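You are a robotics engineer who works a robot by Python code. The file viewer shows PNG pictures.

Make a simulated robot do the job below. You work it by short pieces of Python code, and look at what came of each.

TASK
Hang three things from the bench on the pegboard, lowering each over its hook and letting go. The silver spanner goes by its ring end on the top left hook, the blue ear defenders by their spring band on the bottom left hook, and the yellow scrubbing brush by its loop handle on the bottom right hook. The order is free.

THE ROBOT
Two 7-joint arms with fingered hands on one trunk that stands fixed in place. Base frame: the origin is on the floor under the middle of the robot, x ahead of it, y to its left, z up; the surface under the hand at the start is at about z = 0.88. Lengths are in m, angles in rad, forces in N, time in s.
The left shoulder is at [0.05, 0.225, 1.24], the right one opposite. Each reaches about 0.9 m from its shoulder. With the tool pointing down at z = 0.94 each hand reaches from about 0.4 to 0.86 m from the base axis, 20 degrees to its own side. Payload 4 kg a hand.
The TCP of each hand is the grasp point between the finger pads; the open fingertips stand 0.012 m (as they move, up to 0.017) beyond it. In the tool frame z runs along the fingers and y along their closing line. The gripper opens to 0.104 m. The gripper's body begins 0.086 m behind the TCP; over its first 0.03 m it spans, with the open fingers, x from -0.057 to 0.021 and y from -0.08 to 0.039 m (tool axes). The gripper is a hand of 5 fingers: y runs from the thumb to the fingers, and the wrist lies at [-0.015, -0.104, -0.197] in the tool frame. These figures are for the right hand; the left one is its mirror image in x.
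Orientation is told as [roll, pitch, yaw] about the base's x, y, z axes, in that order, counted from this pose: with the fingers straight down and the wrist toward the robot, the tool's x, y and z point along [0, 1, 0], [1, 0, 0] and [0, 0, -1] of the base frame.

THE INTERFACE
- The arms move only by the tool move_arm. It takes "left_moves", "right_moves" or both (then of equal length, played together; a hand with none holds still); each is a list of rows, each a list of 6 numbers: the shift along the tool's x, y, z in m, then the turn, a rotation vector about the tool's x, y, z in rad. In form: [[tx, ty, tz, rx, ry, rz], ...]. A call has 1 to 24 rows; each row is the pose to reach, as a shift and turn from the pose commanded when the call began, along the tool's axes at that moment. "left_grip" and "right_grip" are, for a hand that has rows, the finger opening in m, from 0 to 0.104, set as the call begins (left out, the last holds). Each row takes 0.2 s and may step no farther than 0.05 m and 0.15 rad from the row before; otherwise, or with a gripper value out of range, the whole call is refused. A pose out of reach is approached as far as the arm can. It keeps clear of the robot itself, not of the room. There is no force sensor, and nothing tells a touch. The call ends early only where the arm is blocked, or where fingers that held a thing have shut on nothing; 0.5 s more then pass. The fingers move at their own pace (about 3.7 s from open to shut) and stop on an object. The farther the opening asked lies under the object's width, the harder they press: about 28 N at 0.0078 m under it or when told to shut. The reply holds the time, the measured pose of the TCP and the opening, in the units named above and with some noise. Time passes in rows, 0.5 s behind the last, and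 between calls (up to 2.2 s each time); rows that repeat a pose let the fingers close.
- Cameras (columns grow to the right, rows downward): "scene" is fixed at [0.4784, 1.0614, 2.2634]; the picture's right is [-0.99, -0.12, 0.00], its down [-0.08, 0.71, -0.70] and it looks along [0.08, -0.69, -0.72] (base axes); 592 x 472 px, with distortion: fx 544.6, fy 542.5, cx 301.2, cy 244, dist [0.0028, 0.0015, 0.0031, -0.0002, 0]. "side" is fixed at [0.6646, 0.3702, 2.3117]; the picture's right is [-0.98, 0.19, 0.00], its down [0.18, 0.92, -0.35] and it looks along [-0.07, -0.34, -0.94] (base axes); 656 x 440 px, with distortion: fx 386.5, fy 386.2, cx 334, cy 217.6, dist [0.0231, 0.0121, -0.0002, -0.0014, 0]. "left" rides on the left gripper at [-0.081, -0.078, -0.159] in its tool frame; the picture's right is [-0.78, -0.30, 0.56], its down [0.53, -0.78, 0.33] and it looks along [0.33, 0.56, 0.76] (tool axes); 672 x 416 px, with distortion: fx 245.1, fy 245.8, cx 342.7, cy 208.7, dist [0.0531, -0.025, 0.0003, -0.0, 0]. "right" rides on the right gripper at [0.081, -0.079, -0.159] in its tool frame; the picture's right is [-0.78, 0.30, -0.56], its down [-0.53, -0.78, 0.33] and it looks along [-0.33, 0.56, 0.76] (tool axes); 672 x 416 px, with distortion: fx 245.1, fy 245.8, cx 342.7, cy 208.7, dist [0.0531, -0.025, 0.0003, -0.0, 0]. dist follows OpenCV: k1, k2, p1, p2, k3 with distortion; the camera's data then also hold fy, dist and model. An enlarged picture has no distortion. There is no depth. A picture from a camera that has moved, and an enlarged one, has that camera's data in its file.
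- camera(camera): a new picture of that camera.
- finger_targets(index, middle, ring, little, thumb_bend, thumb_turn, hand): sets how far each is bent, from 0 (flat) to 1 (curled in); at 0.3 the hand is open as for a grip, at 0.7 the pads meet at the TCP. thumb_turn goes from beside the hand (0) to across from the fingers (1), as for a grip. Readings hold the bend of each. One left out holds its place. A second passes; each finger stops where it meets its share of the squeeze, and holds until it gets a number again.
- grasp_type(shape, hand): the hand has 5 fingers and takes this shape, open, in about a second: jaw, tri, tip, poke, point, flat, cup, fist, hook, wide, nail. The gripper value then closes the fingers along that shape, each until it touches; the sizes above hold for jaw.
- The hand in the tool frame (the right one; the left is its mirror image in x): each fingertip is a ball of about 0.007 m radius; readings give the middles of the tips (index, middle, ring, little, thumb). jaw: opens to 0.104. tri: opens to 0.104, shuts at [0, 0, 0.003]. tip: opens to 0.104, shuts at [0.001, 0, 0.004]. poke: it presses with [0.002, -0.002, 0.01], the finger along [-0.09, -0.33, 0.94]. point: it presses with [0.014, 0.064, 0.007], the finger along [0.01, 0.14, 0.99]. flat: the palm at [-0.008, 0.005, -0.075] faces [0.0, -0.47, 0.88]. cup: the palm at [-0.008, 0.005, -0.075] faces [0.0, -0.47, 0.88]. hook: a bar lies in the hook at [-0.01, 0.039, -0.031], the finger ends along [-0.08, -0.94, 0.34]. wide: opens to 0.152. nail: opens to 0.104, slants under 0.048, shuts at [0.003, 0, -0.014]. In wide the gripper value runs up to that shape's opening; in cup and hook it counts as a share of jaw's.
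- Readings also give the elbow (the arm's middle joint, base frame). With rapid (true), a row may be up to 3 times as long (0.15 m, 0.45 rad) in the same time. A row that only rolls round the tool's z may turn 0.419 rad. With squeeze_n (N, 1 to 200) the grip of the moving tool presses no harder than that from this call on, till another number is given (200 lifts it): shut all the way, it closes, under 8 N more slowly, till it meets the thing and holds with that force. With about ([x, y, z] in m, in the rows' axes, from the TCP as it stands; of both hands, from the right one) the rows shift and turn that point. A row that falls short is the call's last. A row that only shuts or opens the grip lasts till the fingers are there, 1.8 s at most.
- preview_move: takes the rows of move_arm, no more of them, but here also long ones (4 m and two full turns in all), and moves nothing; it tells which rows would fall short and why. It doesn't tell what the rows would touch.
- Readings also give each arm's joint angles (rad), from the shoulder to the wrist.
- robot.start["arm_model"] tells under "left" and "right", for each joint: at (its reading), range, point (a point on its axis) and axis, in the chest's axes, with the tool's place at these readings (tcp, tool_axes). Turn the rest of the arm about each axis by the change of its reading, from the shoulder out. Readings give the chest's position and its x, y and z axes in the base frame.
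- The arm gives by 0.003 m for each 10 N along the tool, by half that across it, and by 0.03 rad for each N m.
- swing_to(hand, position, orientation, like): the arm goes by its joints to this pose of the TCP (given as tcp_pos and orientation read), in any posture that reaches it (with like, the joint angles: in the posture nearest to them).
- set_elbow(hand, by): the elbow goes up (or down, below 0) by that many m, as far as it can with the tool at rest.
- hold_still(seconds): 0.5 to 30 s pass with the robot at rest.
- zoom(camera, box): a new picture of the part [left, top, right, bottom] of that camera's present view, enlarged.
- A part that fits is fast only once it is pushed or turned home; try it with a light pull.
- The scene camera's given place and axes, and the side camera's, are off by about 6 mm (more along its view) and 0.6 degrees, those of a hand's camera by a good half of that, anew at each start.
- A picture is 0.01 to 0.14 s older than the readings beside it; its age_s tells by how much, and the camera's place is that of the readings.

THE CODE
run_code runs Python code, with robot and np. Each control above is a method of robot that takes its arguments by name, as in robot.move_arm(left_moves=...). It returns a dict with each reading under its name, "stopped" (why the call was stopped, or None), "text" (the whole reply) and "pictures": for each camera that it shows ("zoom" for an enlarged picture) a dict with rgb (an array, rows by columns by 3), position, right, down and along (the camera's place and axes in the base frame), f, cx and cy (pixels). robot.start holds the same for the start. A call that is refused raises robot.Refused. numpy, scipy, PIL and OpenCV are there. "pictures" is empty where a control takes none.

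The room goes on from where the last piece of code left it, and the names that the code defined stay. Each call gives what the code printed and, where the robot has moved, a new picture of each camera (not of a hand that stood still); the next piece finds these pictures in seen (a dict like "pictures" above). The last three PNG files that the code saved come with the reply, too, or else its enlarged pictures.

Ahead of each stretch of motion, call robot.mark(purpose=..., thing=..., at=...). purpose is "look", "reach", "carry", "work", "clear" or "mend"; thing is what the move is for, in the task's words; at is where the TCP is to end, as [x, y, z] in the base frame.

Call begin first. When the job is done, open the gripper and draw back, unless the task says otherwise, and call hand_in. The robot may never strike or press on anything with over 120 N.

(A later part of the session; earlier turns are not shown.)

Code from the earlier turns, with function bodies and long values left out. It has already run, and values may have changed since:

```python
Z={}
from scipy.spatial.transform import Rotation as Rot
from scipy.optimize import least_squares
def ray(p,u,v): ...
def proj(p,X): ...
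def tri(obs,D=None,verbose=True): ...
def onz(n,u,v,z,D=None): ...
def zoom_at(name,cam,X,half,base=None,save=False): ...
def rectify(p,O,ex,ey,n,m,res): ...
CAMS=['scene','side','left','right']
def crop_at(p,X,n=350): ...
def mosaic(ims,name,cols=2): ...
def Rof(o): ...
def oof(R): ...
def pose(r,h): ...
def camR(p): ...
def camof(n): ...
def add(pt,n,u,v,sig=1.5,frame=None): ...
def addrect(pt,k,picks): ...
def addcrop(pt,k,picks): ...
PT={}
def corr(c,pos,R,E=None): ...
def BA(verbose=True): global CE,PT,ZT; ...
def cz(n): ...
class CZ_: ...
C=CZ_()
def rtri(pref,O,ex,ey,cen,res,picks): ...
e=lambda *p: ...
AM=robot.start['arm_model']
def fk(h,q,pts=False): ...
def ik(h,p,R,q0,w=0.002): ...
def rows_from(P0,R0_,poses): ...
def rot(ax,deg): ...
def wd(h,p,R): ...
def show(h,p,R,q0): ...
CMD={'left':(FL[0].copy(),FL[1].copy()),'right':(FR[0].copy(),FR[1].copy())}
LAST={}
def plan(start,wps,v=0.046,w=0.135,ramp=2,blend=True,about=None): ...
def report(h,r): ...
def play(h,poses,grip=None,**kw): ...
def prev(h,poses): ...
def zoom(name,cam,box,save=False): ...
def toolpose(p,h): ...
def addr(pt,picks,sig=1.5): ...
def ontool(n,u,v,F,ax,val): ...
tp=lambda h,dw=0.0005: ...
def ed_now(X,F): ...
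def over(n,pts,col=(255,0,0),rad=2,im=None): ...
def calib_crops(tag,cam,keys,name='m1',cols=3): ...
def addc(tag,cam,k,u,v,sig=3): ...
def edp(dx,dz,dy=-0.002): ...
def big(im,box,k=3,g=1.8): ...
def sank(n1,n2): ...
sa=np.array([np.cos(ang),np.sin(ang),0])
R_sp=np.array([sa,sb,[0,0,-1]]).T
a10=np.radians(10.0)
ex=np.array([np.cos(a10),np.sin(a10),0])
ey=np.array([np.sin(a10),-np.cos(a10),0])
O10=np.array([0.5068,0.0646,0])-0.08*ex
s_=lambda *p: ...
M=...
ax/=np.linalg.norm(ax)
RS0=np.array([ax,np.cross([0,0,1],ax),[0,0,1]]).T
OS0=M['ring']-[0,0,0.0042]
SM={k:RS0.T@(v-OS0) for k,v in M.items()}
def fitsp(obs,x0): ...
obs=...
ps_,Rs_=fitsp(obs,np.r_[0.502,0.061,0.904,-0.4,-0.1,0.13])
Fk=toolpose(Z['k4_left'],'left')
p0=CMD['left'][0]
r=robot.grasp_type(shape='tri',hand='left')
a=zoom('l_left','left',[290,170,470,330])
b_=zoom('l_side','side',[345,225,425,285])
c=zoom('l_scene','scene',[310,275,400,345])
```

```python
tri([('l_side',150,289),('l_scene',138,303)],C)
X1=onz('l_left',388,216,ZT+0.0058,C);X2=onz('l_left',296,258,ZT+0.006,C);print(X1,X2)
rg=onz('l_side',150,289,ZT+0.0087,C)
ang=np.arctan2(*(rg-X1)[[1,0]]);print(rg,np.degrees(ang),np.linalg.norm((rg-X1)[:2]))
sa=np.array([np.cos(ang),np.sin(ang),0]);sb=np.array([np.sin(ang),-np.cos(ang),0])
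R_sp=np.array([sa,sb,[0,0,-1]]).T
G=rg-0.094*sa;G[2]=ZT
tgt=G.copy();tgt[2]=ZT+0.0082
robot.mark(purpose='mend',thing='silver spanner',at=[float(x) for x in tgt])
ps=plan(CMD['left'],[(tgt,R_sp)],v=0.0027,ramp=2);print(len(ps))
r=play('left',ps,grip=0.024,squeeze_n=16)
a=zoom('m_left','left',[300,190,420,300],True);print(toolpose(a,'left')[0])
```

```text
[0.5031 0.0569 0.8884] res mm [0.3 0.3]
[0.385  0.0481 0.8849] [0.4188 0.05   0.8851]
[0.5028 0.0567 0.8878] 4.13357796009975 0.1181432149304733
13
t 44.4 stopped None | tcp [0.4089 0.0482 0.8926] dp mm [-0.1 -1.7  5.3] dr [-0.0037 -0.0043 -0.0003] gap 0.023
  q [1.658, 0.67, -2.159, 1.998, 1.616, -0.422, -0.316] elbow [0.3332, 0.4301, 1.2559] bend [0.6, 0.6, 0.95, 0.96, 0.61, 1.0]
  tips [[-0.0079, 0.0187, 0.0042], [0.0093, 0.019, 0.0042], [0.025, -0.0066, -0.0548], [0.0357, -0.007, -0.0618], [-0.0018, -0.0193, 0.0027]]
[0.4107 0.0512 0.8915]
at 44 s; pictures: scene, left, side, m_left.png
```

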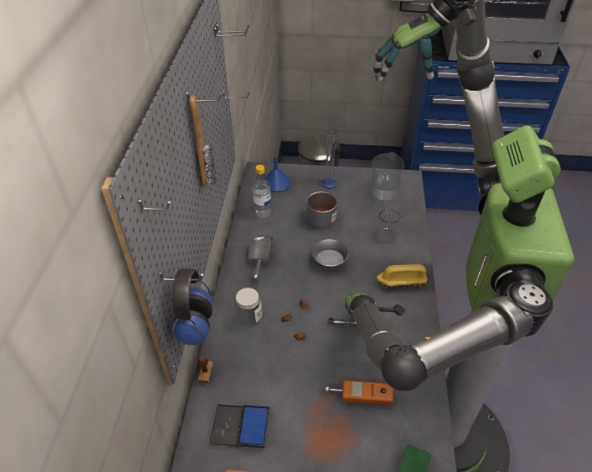

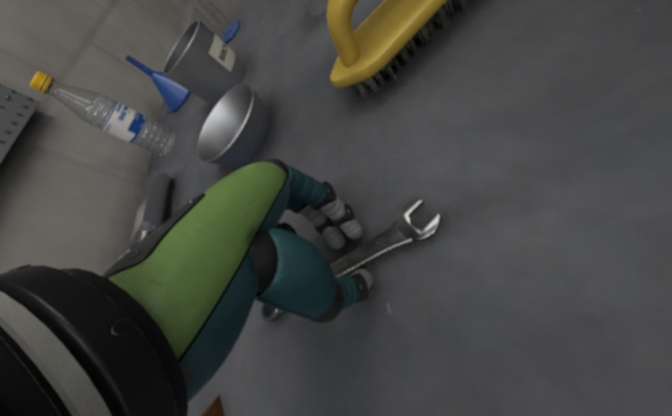

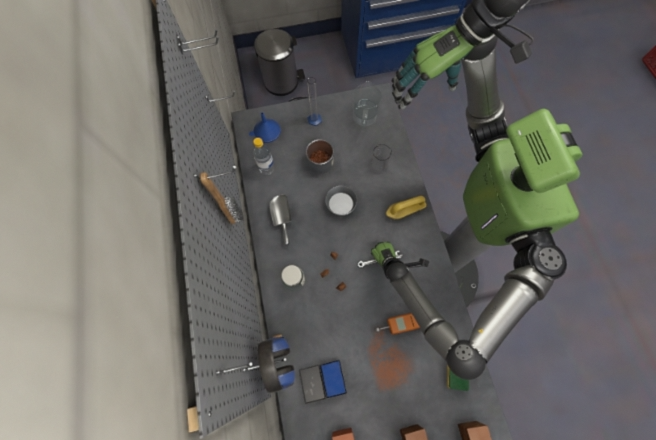

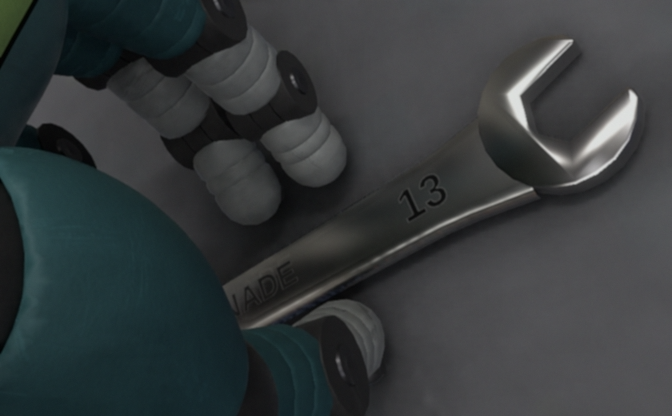

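```python
def play2(pl,pr,gl=None,gr=None,**kw):
    n=max(len(pl),len(pr));pl=pl+[pl[-1]]*(n-len(pl));pr=pr+[pr[-1]]*(n-len(pr))
    for i in range(0,n,24):
        a={'left_moves':rows_from(*CMD['left'],pl[i:i+24]),'right_moves':rows_from(*CMD['right'],pr[i:i+24])}
        if i==0:
            if gl is not None:a['left_grip']=gl
            if gr is not None:a['right_grip']=gr
        r=robot.move_arm(**a,**kw);CMD['left']=pl[i:i+24][-1];CMD['right']=pr[i:i+24][-1];report('left',r);report('right',r)
        if r['stopped']: print(r['text']);break
    return r
Rr=np.array([-sa,-sb,[0,0,-1]]).T@rot([1,0,0],-2.5)
pr=rg+(-0.002)*sa;pr[2]=0.8905
print('ring in right tool',Rr.T@(rg-pr))
PIV=rg-0.157*sa;PIV[2]=ZT
RL=rot(sb,10);print(RL@sa)
lift=lambda p,R,Q=RL:(PIV+Q@(p-PIV),Q@R)
pl=rg-0.098*sa;pl[2]=0.883+0.0032
Lfin=lift(pl,R_sp@rot([1,0,0],-3));print(Lfin[0],CMD['left'][0])
psR=plan(CMD['right'],[(pr+[0.025,-0.03,0.17],Rr),(pr+[0.003,0,0.025],Rr)],v=0.045,ramp=3);prev('right',psR+[(pr,Rr)])
q=np.array(AM['right']['at'])
for p,R in psR[3::4]+[(pr,Rr)]: q=show('right',p,R,q)
```

```text
ring in right tool [-0.002  -0.0001  0.0027]
[0.9822 0.071  0.1736]
[0.4029 0.0494 0.8963] [0.409  0.0499 0.8873]
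22 rows; every row is in reach
right fingertips at the last pose, as now bent (base frame): [[0.49, 0.116, 0.891], [0.507, 0.118, 0.89], [0.524, 0.119, 0.894], [0.539, 0.117, 0.913], [0.504, 0.0, 0.887]]
[ 2.56  0.44 -1.46  1.21  1.97 -1.76  0.56] err 0.0000 elbow [ 0.2265 -0.3554  1.5133] wd 0.582
[ 2.22  0.57 -1.43  1.55  1.95 -1.4   0.33] err 0.0000 elbow [ 0.2907 -0.3976  1.4275] wd 0.513
[ 1.87  0.58 -1.45  1.65  1.92 -1.15 -0.1 ] err 0.0000 elbow [ 0.3403 -0.399   1.3315] wd 0.490
[ 1.53  0.46 -1.48  1.53  1.94 -1.08 -0.67] err 0.0000 elbow [ 0.372  -0.3632  1.229 ] wd 0.518
[ 1.34  0.4  -1.59  1.51  1.79 -0.87 -0.7 ] err 0.0000 elbow [ 0.3708 -0.3438  1.1635] wd 0.522
[ 1.28  0.39 -1.62  1.49  1.76 -0.82 -0.72] err 0.0000 elbow [ 0.3676 -0.3396  1.1455] wd 0.528
at 44 s; pictures: scene, side
```

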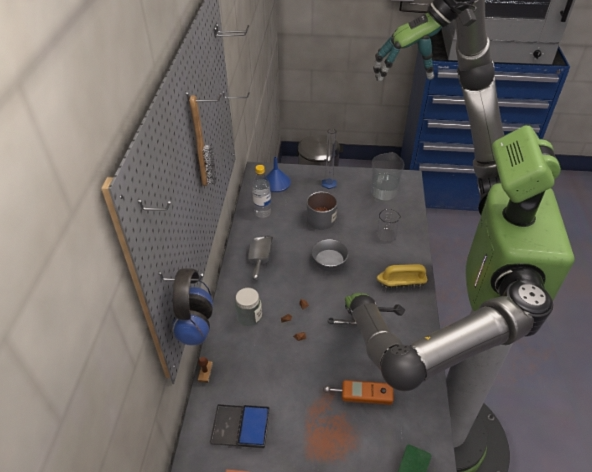

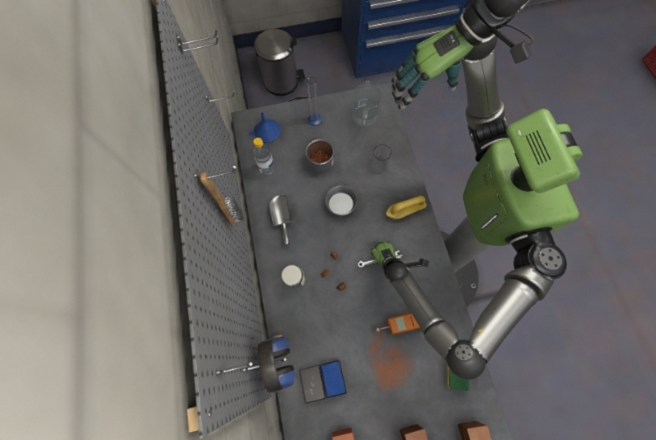

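```python
robot.mark(purpose='mend',thing='silver spanner',at=[float(x) for x in pr])
psL=plan(CMD['left'],[(CMD['left'][0]+[-0.0005,0,0.006],R_sp),Lfin],v=0.003,w=0.04,ramp=1)
r=play2(psL,psR,gr=0.034)
a=zoom('n_right','right',[250,170,430,330]);b_=zoom('n_side','side',[325,215,425,295]);c=zoom('n_scene','scene',[295,270,395,350]);d=zoom('n_left','left',[240,190,450,340])
mosaic([x['rgb'] for x in (a,b_,c,d)],'m0')
```

```text
t 49.0 stopped None | tcp [0.4036 0.0477 0.8975] dp mm [ 0.7 -1.7  1.2] dr [-0.0043 -0.0015  0.0058] gap 0.0237
  q [1.567, 0.763, -2.079, 2.131, 1.059, -0.44, 0.038] elbow [0.3151, 0.453, 1.2297] bend [0.6, 0.6, 0.95, 0.96, 0.6, 1.0]
  tips [[-0.0079, 0.0187, 0.0042], [0.0093, 0.019, 0.0042], [0.025, -0.0066, -0.0548], [0.0357, -0.007, -0.0618], [0.0007, -0.0202, 0.0029]]
t 49.0 stopped None | tcp [0.5026 0.0605 0.916 ] dp mm [-1.2  4.   0.5] dr [-0.0018  0.0019  0.0011] gap 0.035
  q [1.326, 0.387, -1.604, 1.503, 1.775, -0.855, -0.691] elbow [0.3725, -0.3389, 1.1586] bend [0.57, 0.57, 0.57, 0.57, 0.56, 1.0]
  tips [[0.0068, 0.0244, 0.0038], [-0.0114, 0.0235, 0.0046], [-0.0268, 0.0245, -0.0005], [-0.0418, 0.0268, -0.0118], [0.0001, -0.025, 0.0027]]
at 49 s; pictures: scene, right, left, side, m0.png
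```

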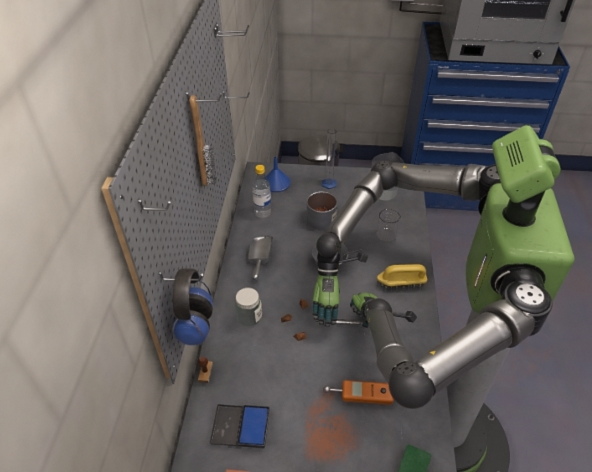

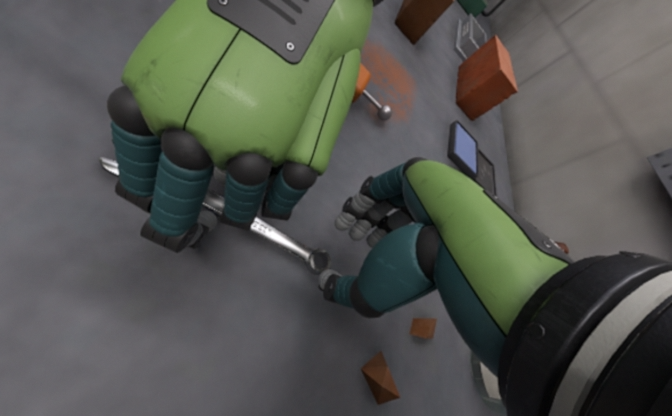

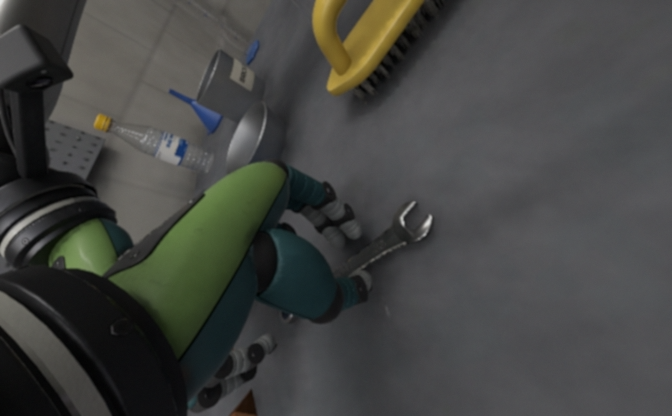

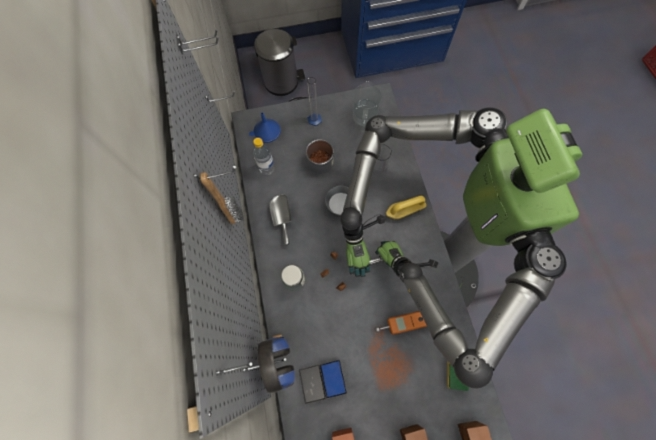

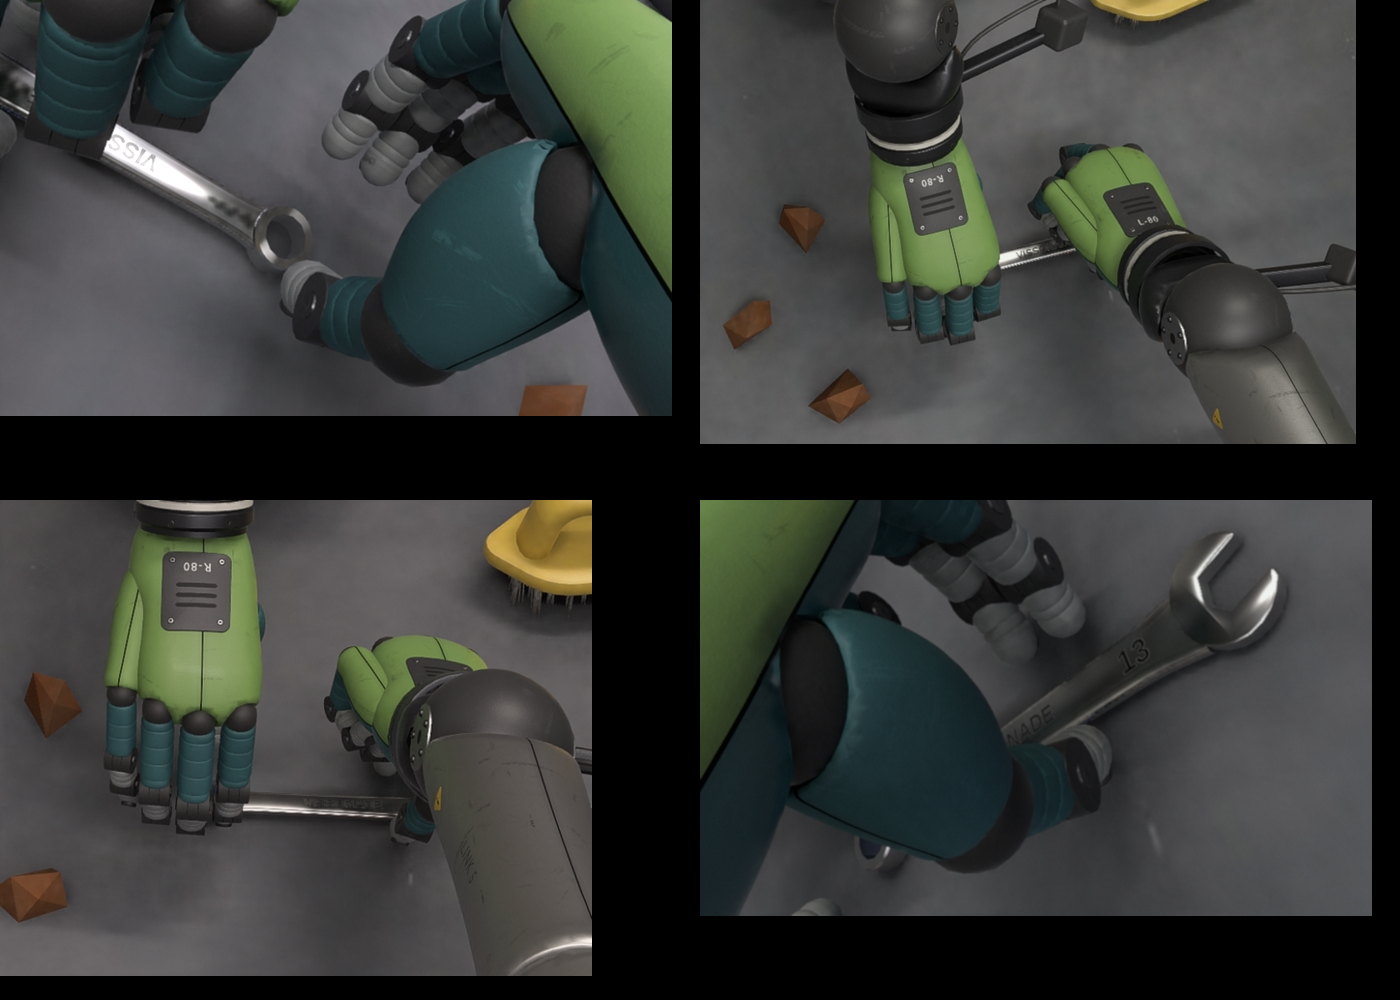

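```python
F4=toolpose(seen['right'],'right');F4b=toolpose(Z['n_right'],'right');print(F4[0],F4b[0],fk('right',LAST['right']['right_joint angles'])[0])
for k,(a,b) in {'Rs1':((221,123),(261,218)),'Rs2':((171,121),(220,227)),'Rs3':((222,62),(251,171)),'Rs4':((171,60),(211,180))}.items():
    add(k,'n_scene',*a,2.5,F4b);add(k,'n_side',*b,2.5,F4b)
add('ringB','l_side',150,289);add('ringB','l_scene',138,303);add('ringB','n_right',283,234,2.5)
BA(['ringB'])
print(onz('n_right',283,234,PT['ringB'][2],C))
off=(F4[0]+F4b[0]+pose(LAST['right'],'right')[0])/3-CMD['right'][0];print(off)
CMD['right']=(CMD['right'][0]+off*[1,1,0],CMD['right'][1])
pr=PT['ringB']-0.002*sa;pr[2]=0.8900
p0=CMD['right'][0]
r=play('right',[(p0+(pr-p0)*np.array([min(1,1.8*s),min(1,1.8*s),s]),Rr) for s in(0.2,0.48,0.74,0.92,1)])
a=zoom('o_right','right',[280,190,400,310],True);print(toolpose(a,'right')[0])
```

```text
[0.5041 0.0591 0.9171] [0.5041 0.0591 0.9171] [0.5035 0.0604 0.9164]
rms 0.4429863089778848 ZT 0.8792310652087595 0.0006872401209825756
scene [-0.0015 -0.0003 -0.004  -0.0059  0.     -0.0028]
side [-0.0028  0.0002  0.0024 -0.0004 -0.0013 -0.0067]
left [-0.0029  0.0009  0.0066  0.0024 -0.003   0.0006]
right [-0.001   0.0027 -0.0005 -0.0003 -0.0005 -0.0099]
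ringB [0.5028 0.057  0.8888] [0.0005 0.0006 0.0012]
[0.5022 0.0572 0.8888]
[-0.0002  0.0031  0.0012]
t 50.5 stopped None | tcp [0.5018 0.0563 0.8938] dp mm [ 0.9 -0.5  3.8] dr [-0.0017  0.0009 -0.0009] gap 0.0351
  q [1.285, 0.391, -1.611, 1.489, 1.754, -0.833, -0.717] elbow [0.3678, -0.339, 1.1459] bend [0.57, 0.57, 0.57, 0.57, 0.55, 1.0]
  tips [[0.0068, 0.0244, 0.0038], [-0.0114, 0.0235, 0.0046], [-0.0268, 0.0245, -0.0005], [-0.0418, 0.0268, -0.0118], [0.0001, -0.025, 0.0027]]
[0.5034 0.0545 0.8925]
at 50 s; pictures: scene, right, side, o_right.png
```

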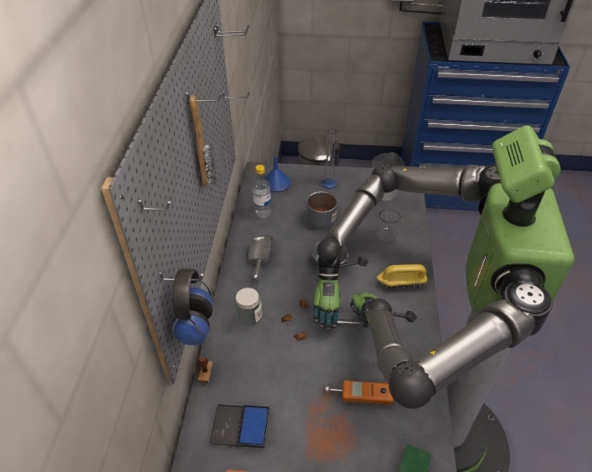

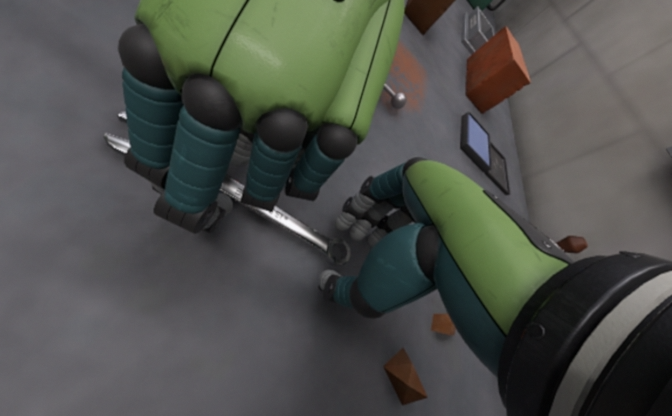

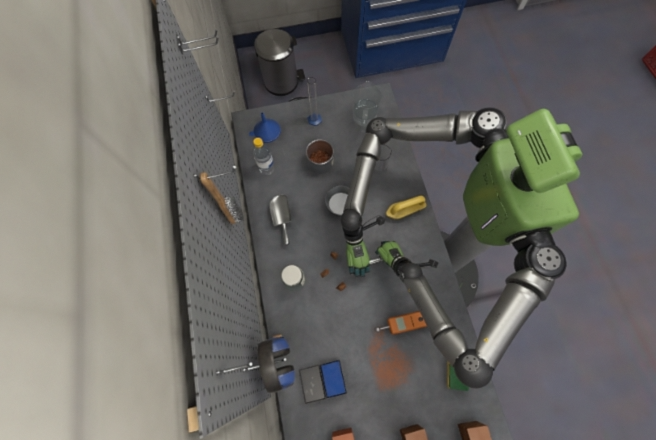

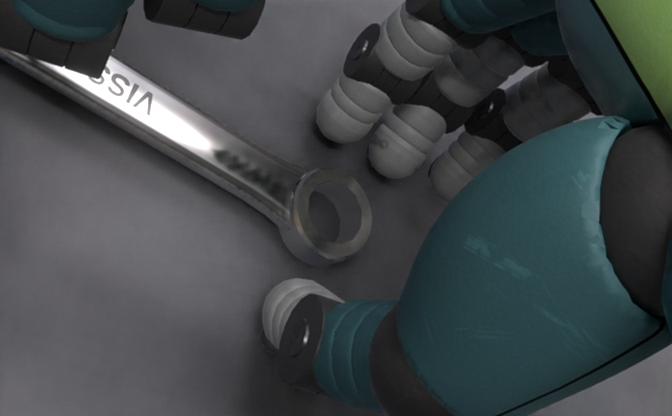

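```python
p0=CMD['right'][0]
r=play('right',[(p0,Rr)]*2,grip=0.0,squeeze_n=14)
a=zoom('p_right','right',[280,190,400,310])
ps=[lift(p0+[0,0,0.002],Rr,rot(sb,d)) for d in(1,3.5,6.5,9,10)]
robot.mark(purpose='mend',thing='silver spanner',at=[float(x) for x in ps[-1][0]])
r=play('right',ps)
b_=zoom('p2_right','right',[280,190,400,310]);c=zoom('p_scene','scene',[310,280,400,350]);d=zoom('p_left','left',[300,190,450,310])
mosaic([x['rgb'] for x in (a,b_,c,d)],'m0')
```

```text
t 52.5 stopped None | tcp [0.5023 0.0564 0.8934] dp mm [ 1.4 -0.4  3.4] dr [-0.0017  0.0009 -0.0009] gap 0.0107
  q [1.283, 0.391, -1.611, 1.487, 1.754, -0.833, -0.719] elbow [0.3698, -0.3397, 1.1461] bend [0.65, 0.7, 0.7, 0.7, 0.64, 1.0]
  tips [[0.0072, 0.0138, 0.0042], [-0.0116, 0.0086, 0.0031], [-0.0276, 0.0055, -0.0001], [-0.0425, 0.0085, -0.0121], [0.0007, -0.0133, 0.0025]]
t 54.0 stopped None | tcp [0.4954 0.0556 0.9207] dp mm [-0.9 -0.9  2. ] dr [ 0.0061 -0.0008 -0.0006] gap 0.0107
  q [1.36, 0.459, -1.667, 1.684, 1.541, -0.71, -0.55] elbow [0.3645, -0.3629, 1.1715] bend [0.65, 0.7, 0.7, 0.7, 0.65, 1.0]
  tips [[0.0072, 0.0138, 0.0042], [-0.0116, 0.0086, 0.0031], [-0.0276, 0.0055, -0.0001], [-0.0425, 0.0085, -0.0121], [0.0007, -0.0133, 0.0025]]
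at 54 s; pictures: scene, right, side, m0.png
```

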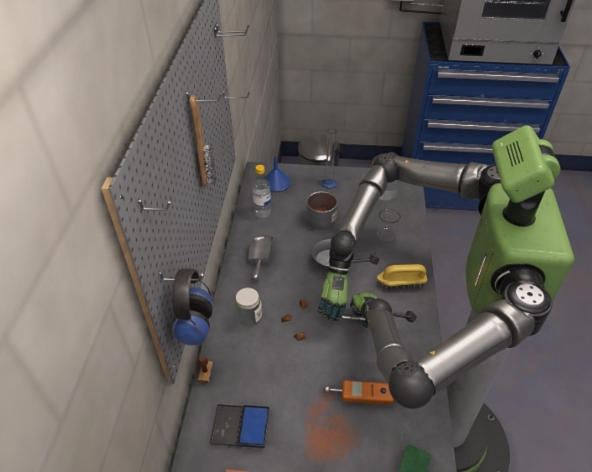

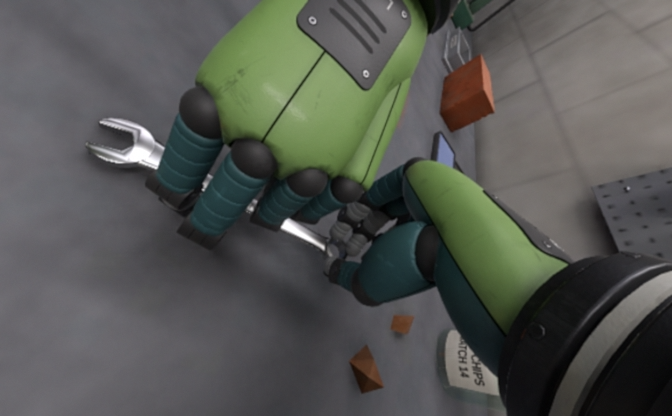

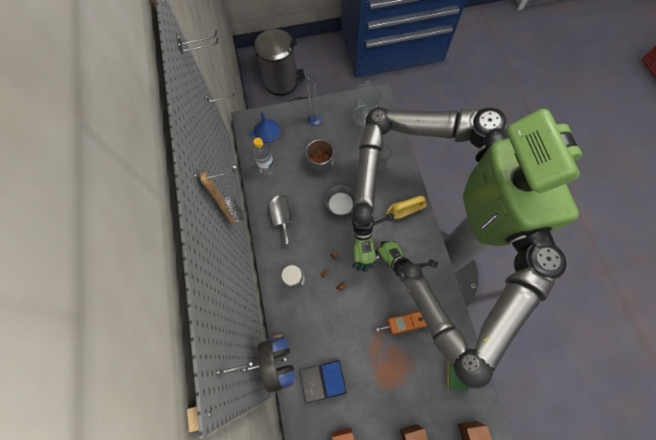

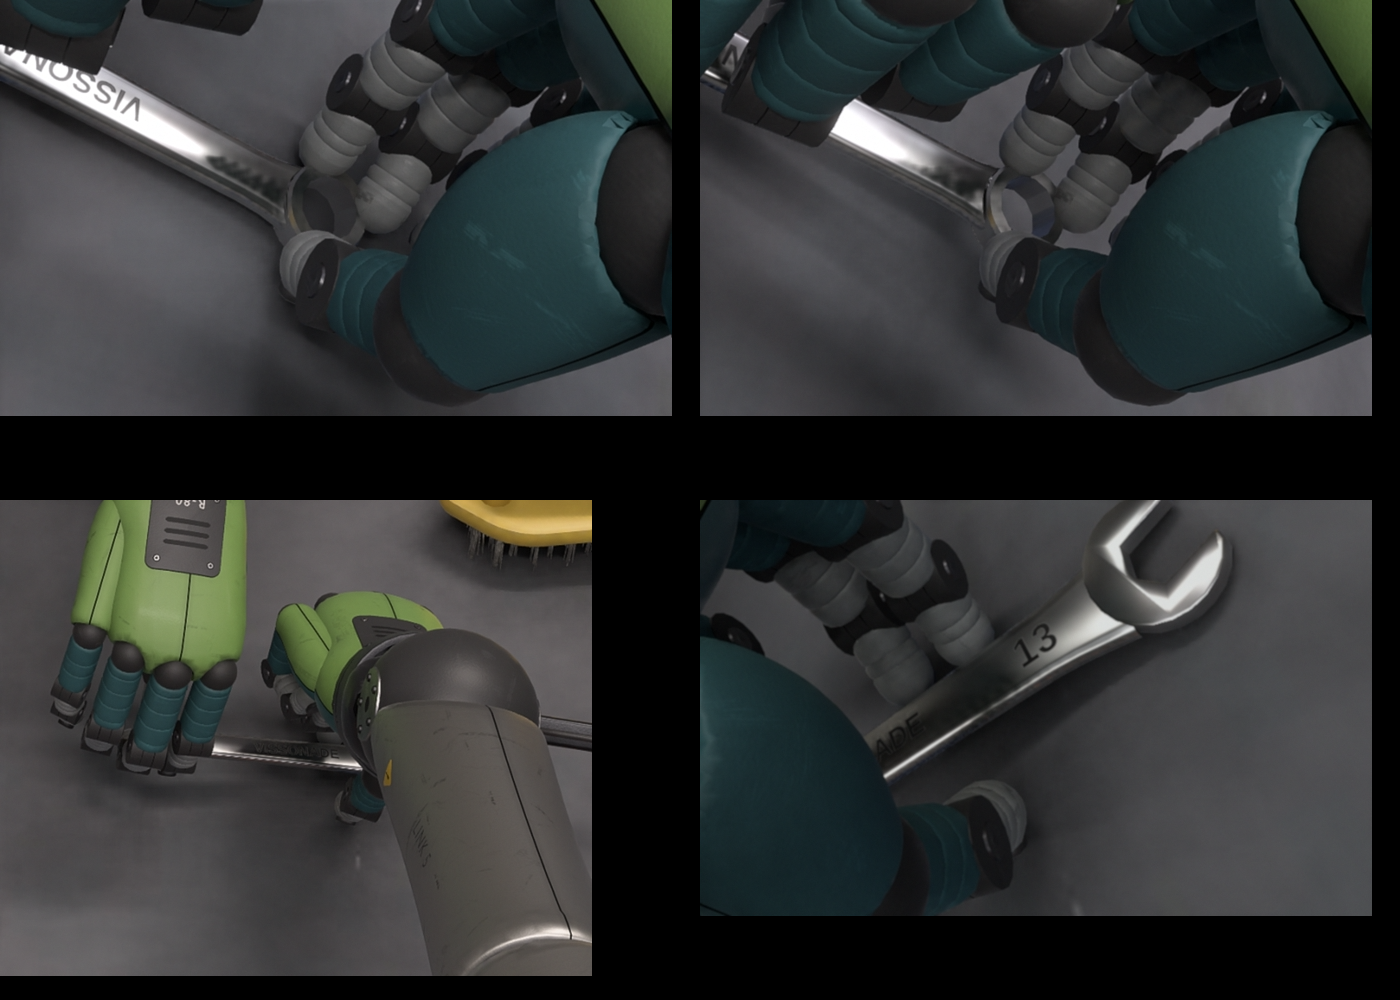

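```python
a=zoom('q_right','right',[75,105,185,180]);b_=zoom('q2_right','right',[280,190,400,310]);c=zoom('q_scene','scene',[335,300,385,335]);d=zoom('q_left','left',[320,175,450,285])
mosaic([np.clip(x['rgb']*1.3,0,255).astype(np.uint8) for x in (a,b_,c,d)],'m0')
```

```text
at 54 s; pictures: m0.png
```

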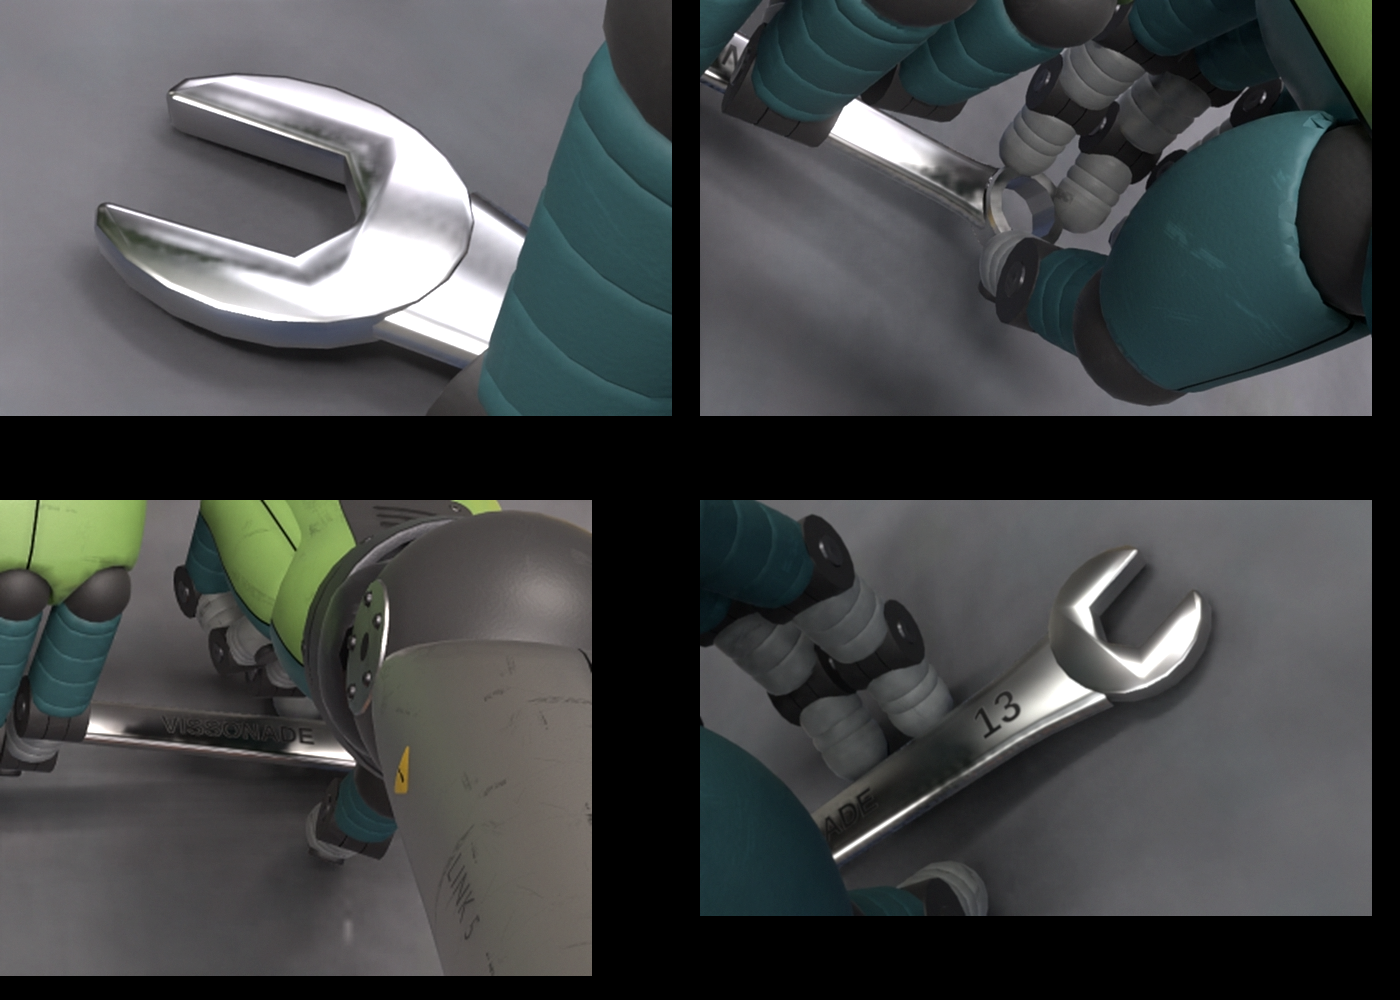

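```python
FLq=toolpose(Z['q_left'],'left');FRq=toolpose(Z['q_right'],'right');print(FLq[0],CMD['left'][0])
Q={}
for k,o in {'j1':[('q_right',104,206),('q_left',436,51)],'j2':[('q_right',171,96),('q_left',498,92)],'c1':[('q_right',296,258),('q_left',390,104)],'c2':[('q_right',346,153),('q_left',443,161)],'E':[('q_scene',307,236),('q_left',167,301)]}.items():
    Q[k]=tri(o,C);print('   ',k,FLq[1].T@(Q[k]-FLq[0]))
# jaw features in the spanner's frame, from the flat picture
ringB=PT['ringB'].copy();ringB[2]=0.888
X13=onz('m_left',423,197,0.8851,C);ax=ringB-X13;ax[2]=0;ax/=np.linalg.norm(ax);Rm=np.array([ax,np.cross([0,0,1],ax),[0,0,1]]).T
Om=X13-Rm@SM['13']
for k,uv in {'j1':(572,40),'j2':(633,90),'c1':(523,95),'c2':(572,160)}.items(): SM[k]=Rm.T@(onz('m_left',*uv,0.8846,C)-Om)
print(Rm.T@(onz('m_left',288,272,0.8854,C)-Om))
SM['V']=RS0.T@(s_((913,140),(913,129),None,(918,126))-OS0);print(SM)
obs=[('j1','q_right',104,206,5),('j2','q_right',171,96,5),('c1','q_right',296,258,5),('c2','q_right',346,153,5),('j1','q_left',436,51,3),('j2','q_left',498,92,3),('c1','q_left',390,104,3),('c2','q_left',443,161,3),('13','q_left',298,213,3),('E','q_left',167,301,3),('E','q_scene',307,236,2),('V','q_scene',170,224,2),('ring','q2_right',324,206,5)]
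ps_,Rs_=fitsp(obs,np.r_[0.497,0.057,0.912,0,-0.17,0.1])
print(ps_,np.degrees(Rot.from_matrix(Rs_).as_euler('xyz')))
for L in(0,0.09,0.098,0.107): print(L,ps_+Rs_@[-L,0,-0.0008],FLq[1].T@(ps_+Rs_@[-L,0,-0.0008]-FLq[0]))
print('left thumb by scene',ontool('q_scene',330,333,FLq,0,0.0))
```

```text
[0.4044 0.0486 0.8963] [0.4029 0.0494 0.8963]
[0.344  0.0223 0.8857] res mm [0.1 0.1]
    j1 [-0.0631  0.0217  0.0008]
[0.3379 0.0358 0.8836] res mm [0.1 0.1]
    j2 [-0.0684  0.0077  0.0012]
[0.3561 0.0281 0.888 ] res mm [0.5 0.5]
    c1 [-0.0504  0.0168  0.0004]
[0.3511 0.0422 0.8854] res mm [0.8 0.8]
    c2 [-0.0547  0.0022  0.0015]
[0.4121 0.0436 0.8984] res mm [0. 0.]
    E [ 0.0076  0.0057 -0.0004]
[-0.0864 -0.0005  0.0016]
[0.4576 0.0564 0.8856] res mm [0.1 0.2 0.1]
{'13': array([-0.1192,  0.    ,  0.0013]), 'E': array([-0.0865, -0.0004,  0.0018]), 'ring': array([0.    , 0.    , 0.0042]), 'j1': array([-0.158 , -0.0124,  0.0008]), 'j2': array([-0.1624,  0.0023,  0.0008]), 'c1': array([-0.1452, -0.0079,  0.0008]), 'c2': array([-0.1472,  0.008 ,  0.0008]), 'V': array([-0.0498, -0.    ,  0.0019])}
res [-0.6  0.6 -0.2 -0.3 -1.8 -0.2  5.8  0.  -0.3 -0.6 -0.2  0.   0.1  0.8 -0.3  1.3 -0.1  0.5  0.1  0.   0.1 -0.1  0.4  0.1  0.1  0.1] sd [0.0003 0.0007 0.001  0.0451 0.0083 0.0068]
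[0.4967 0.0555 0.9117] [ -4.7947 -10.1238   7.9065]
0 [0.4968 0.0555 0.9109] [0.0939 0.0002 0.0018]
0.09 [0.4091 0.0433 0.8951] [0.004  0.0056 0.0023]
0.098 [0.4013 0.0422 0.8937] [-0.004   0.0061  0.0023]
0.107 [0.3925 0.041  0.8921] [-0.013   0.0066  0.0023]
left thumb by scene [ 0.     -0.0183  0.0069]
at 54 s; pictures: none, as the robot has not moved
```

```python
Rn=rot([0,0,1],3.2)@CMD['left'][1]
pn=CMD['left'][0]+CMD['left'][1]@[0,0.0056,-0.0008]
robot.mark(purpose='mend',thing='silver spanner',at=[float(x) for x in pn])
r=play('left',[(pn,Rn)],grip=0.021,squeeze_n=14)
r=play('left',[(pn,Rn)],grip=0.0,squeeze_n=14)
a=zoom('r_right','right',[75,105,185,180]);b_=zoom('r2_right','right',[280,190,400,310]);c=zoom('r_scene','scene',[335,300,385,335]);d=zoom('r_left','left',[320,175,450,300])
mosaic([np.clip(x['rgb']*1.3,0,255).astype(np.uint8) for x in (a,b_,c,d)],'m0')
```

```text
t 54.7 stopped None | tcp [0.4018 0.0426 0.8989] dp mm [-1.3 -1.3  1.5] dr [-0.0012 -0.0024  0.002 ] gap 0.02
  q [1.517, 0.764, -2.018, 2.149, 0.96, -0.504, 0.157] elbow [0.313, 0.4538, 1.2154] bend [0.63, 0.64, 0.96, 0.97, 0.63, 1.0]
  tips [[-0.0083, 0.017, 0.0045], [0.0095, 0.0144, 0.0026], [0.0255, -0.007, -0.0553], [0.0361, -0.0075, -0.0627], [-0.001, -0.0129, 0.0018]]
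t 55.3 stopped stopped in row 1 (right hand): the held thing left the tool; the commanded pose is now the measured one | tcp [0.4016 0.0426 0.8988] dp mm [-1.5 -1.3  1.4] dr [-0.0044 -0.0008  0.0009] gap 0.0084
  q [1.515, 0.766, -2.018, 2.149, 0.958, -0.503, 0.157] elbow [0.3141, 0.456, 1.217] bend [0.66, 0.67, 0.95, 0.96, 0.66, 1.0]
  tips [[-0.0088, 0.0112, 0.0041], [0.0087, 0.0105, 0.0043], [0.0249, -0.0065, -0.0544], [0.036, -0.0082, -0.0621], [0.0001, -0.0131, 0.0029]]
t: 55.3
left_tcp_pos: [0.4016, 0.0426, 0.8988]
left_orientation: [0.175, -0.056, -1.451]
left_finger_gap: 0.0084
left_shape: tri
left_bend: [0.66, 0.67, 0.95, 0.96, 0.66, 1.0]
left_fingertips: [[-0.0088, 0.0112, 0.0041], [0.0087, 0.0105, 0.0043], [0.0249, -0.0065, -0.0544], [0.036, -0.0082, -0.0621], [0.0001, -0.0131, 0.0029]]
left_joint angles: [1.515, 0.766, -2.018, 2.149, 0.958, -0.503, 0.157]
left_elbow: [0.3141, 0.456, 1.217]
right_tcp_pos: [0.4953, 0.0557, 0.9208]
right_orientation: [-0.174, -0.047, 1.65]
right_finger_gap: 0.0
right_shape: jaw
right_bend: [0.68, 0.71, 0.71, 0.71, 0.7, 1.0]
right_fingertips: [[0.0063, 0.007, 0.0048], [-0.011, 0.0037, 0.004], [-0.0269, 0.0042, 0.0013], [-0.042, 0.0065, -0.0119], [0.0002, -0.0064, 0.0032]]
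right_joint angles: [1.36, 0.459, -1.665, 1.684, 1.545, -0.712, -0.552]
right_elbow: [0.3645, -0.3629, 1.1715]
left joints allow a turn about the tool's z of: [0.175, -1.745]
chest position: [-0.0005, -0.0008, 1.2405]
chest axes: [[1.0, 0.0, 0.0], [0.0, 1.0, 0.0], [0.0, 0.0, 1.0]]
stopped in row 1 (right hand): the held thing left the tool; the commanded pose is now the measured one
at 56 s; pictures: scene, right, left, side, m0.png
```

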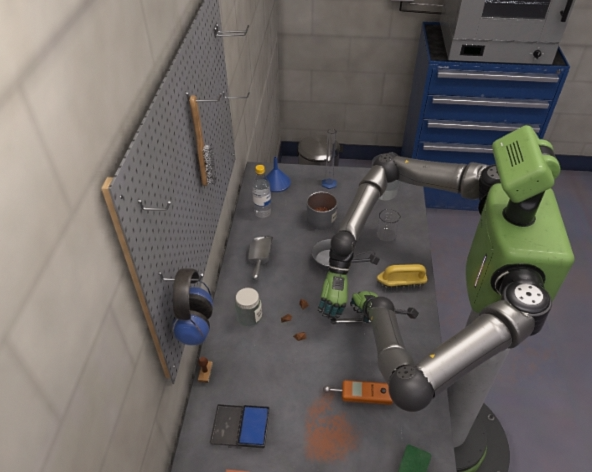

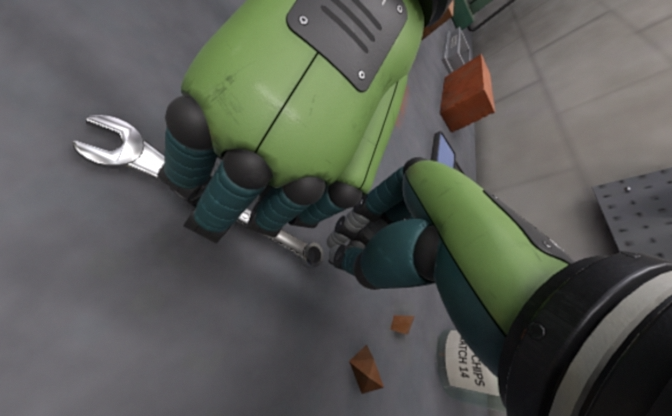

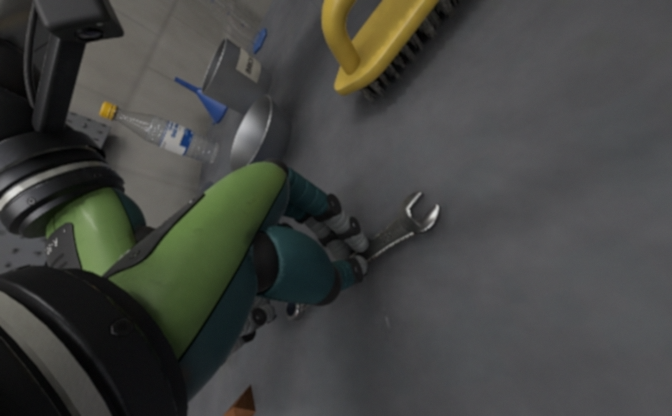

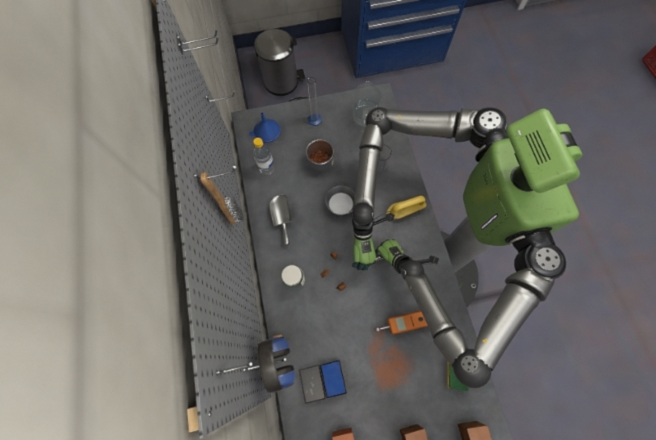

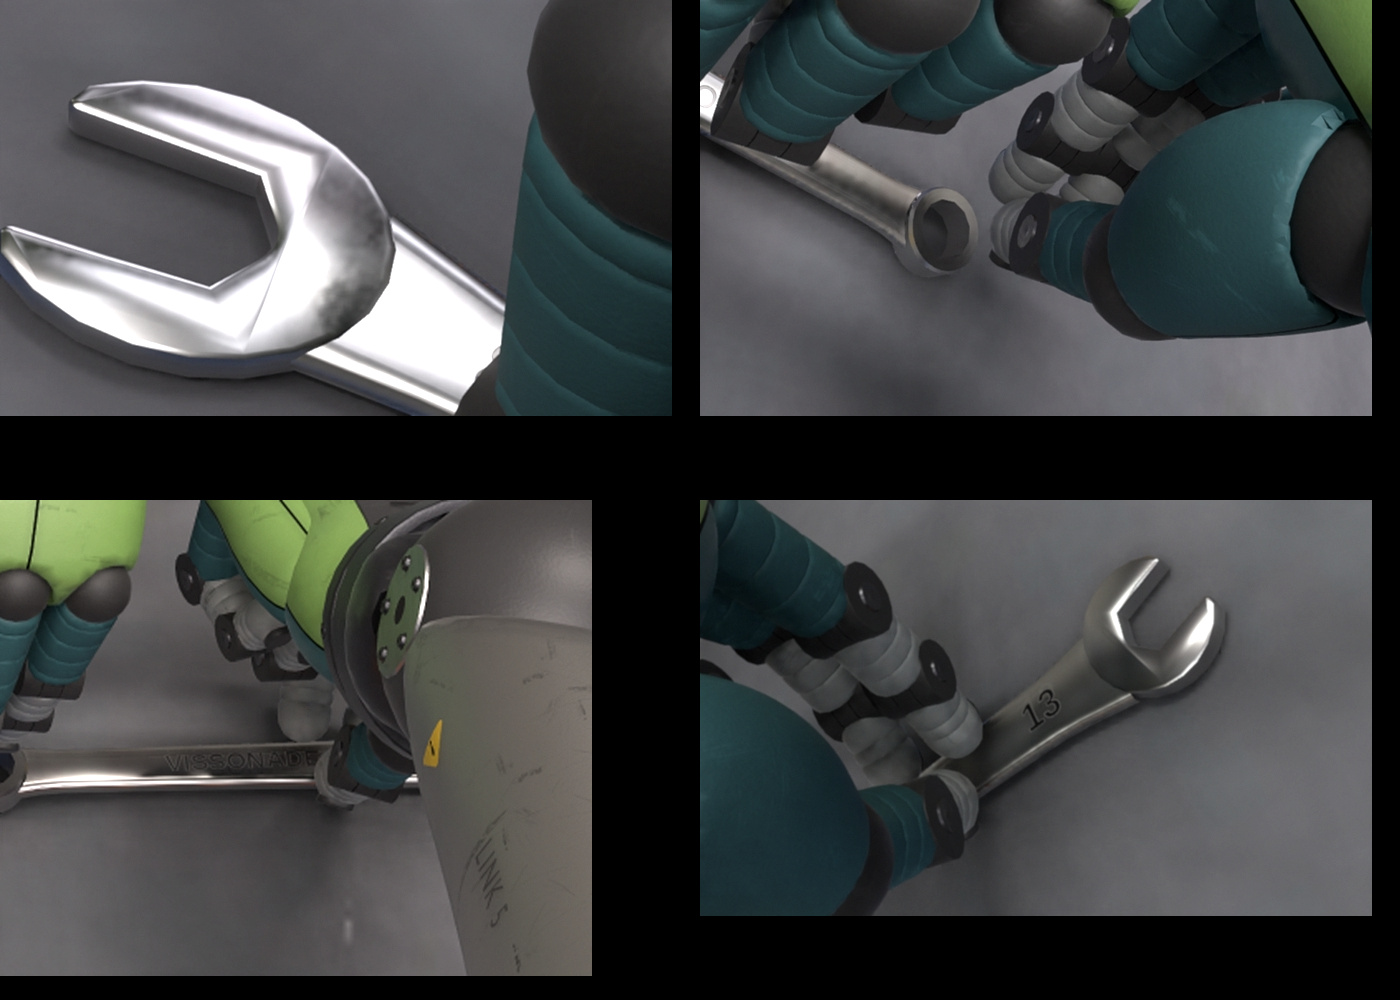

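```python
rr=LAST['left']
for h in('left','right'):
    pm=pose(rr,h);pk=fk(h,rr[h+'_joint angles']);pc=toolpose(seen[h],h);print(h,pm[0],pk[0],pc[0])
    CMD[h]=((pm[0]+pk[0]+pc[0])/3,Rot.from_matrix([pm[1],pk[1],pc[1]]).mean().as_matrix())
obs=[('j1','r_right',10,230,5),('j2','r_right',76,103,5),('c1','r_right',210,287,5),('j1','r_left',459,61,3),('j2','r_left',511,99,3),('c1','r_left',415,113,3),('13','r_left',342,209,3),('E','r_scene',310,259,2),('V','r_scene',173,263,2),('ring','r2_right',243,221,3)]
ps_,Rs_=fitsp(obs,np.r_[0.497,0.057,0.884,0,0,0.1])
print(ps_,np.degrees(Rot.from_matrix(Rs_).as_euler('xyz')))
rg=onz('r2_right',243,221,0.8884,C);print(rg)
ang=np.arctan2(Rs_[1,0],Rs_[0,0])
sa=np.array([np.cos(ang),np.sin(ang),0]);sb=np.array([np.sin(ang),-np.cos(ang),0])
R_sp=np.array([sa,sb,[0,0,-1]]).T
Rr=np.array([-sa,-sb,[0,0,-1]]).T
pr=rg-0.003*sa;pr[2]=0.8895
PIV=rg-0.157*sa;PIV[2]=ZT
RL=rot(sb,10)
lift=lambda p,R,Q=RL:(PIV+Q@(p-PIV),Q@R)
pl=rg-0.098*sa;pl[2]=0.883+0.004
Lfin=lift(pl,R_sp@rot([1,0,0],-3));print(Lfin[0],CMD['left'][0],oof(Lfin[1]),oof(CMD['left'][1]))
robot.mark(purpose='mend',thing='silver spanner',at=[float(x) for x in pr])
psR=plan(CMD['right'],[(pr+[0,0,0.016],Rr),(pr,Rr)],v=0.005,w=0.035,ramp=1)
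psL=plan(CMD['left'],[Lfin],v=0.002,w=0.02,ramp=1);print(len(psR),len(psL))
r=play2(psL,psR,gl=0.045,gr=0.034)
a=zoom('s_right','right',[280,190,400,310],True);Fs=toolpose(a,'right');print(Fs[0],Fs[1].T@(rg-Fs[0]))
```

```text
left [0.4016 0.0426 0.8988] [0.402  0.0425 0.8984] [0.4033 0.0437 0.8982]
right [0.4953 0.0557 0.9208] [0.4961 0.0553 0.9216] [0.4968 0.0541 0.9209]
res [ 1.8  0.6  1.8  0.3  0.3 -0.4 -0.5 -1.4 -0.2 -1.7  1.8 -1.4  0.7 -1.5  1.6  0.6  0.8  0.2  0.7  1.1] sd [0.0003 0.0009 0.0011 0.0829 0.012  0.007 ]
[0.4948 0.0547 0.8846] [-0.5495 -1.5217  9.154 ]
[0.494  0.0554 0.8884]
[0.395  0.0394 0.8971] [0.4023 0.043  0.8985] [ 0.1748 -0.0516 -1.4201] [ 0.1763 -0.056  -1.4515]
10 6
t 57.9 stopped None | tcp [0.3954 0.0393 0.898 ] dp mm [ 0.4 -0.1  0.9] dr [-0.0045  0.0001 -0.0009] gap 0.0447
  q [1.471, 0.771, -1.979, 2.175, 0.88, -0.552, 0.236] elbow [0.3093, 0.4578, 1.2077] bend [0.53, 0.53, 0.95, 0.96, 0.52, 1.0]
  tips [[-0.0091, 0.0291, 0.0033], [0.009, 0.0296, 0.0044], [0.0249, -0.0065, -0.0544], [0.036, -0.0082, -0.0621], [0.0001, -0.0314, 0.0032]]
t 57.9 stopped None | tcp [0.4919 0.0543 0.8929] dp mm [ 0.9 -0.6  3.4] dr [ 0.0017  0.0023 -0.0006] gap 0.0322
  q [1.299, 0.372, -1.623, 1.487, 1.773, -0.89, -0.777] elbow [0.3717, -0.3335, 1.148] bend [0.57, 0.57, 0.57, 0.57, 0.58, 1.0]
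  tips [[0.0061, 0.0243, 0.0031], [-0.0112, 0.0238, 0.0043], [-0.0285, 0.0249, 0.0008], [-0.0413, 0.0269, -0.0126], [0.0005, -0.0251, 0.0028]]
[0.4926 0.0545 0.8921] [-0.0015  0.0007  0.0037]
at 58 s; pictures: scene, right, left, side, s_right.png
```

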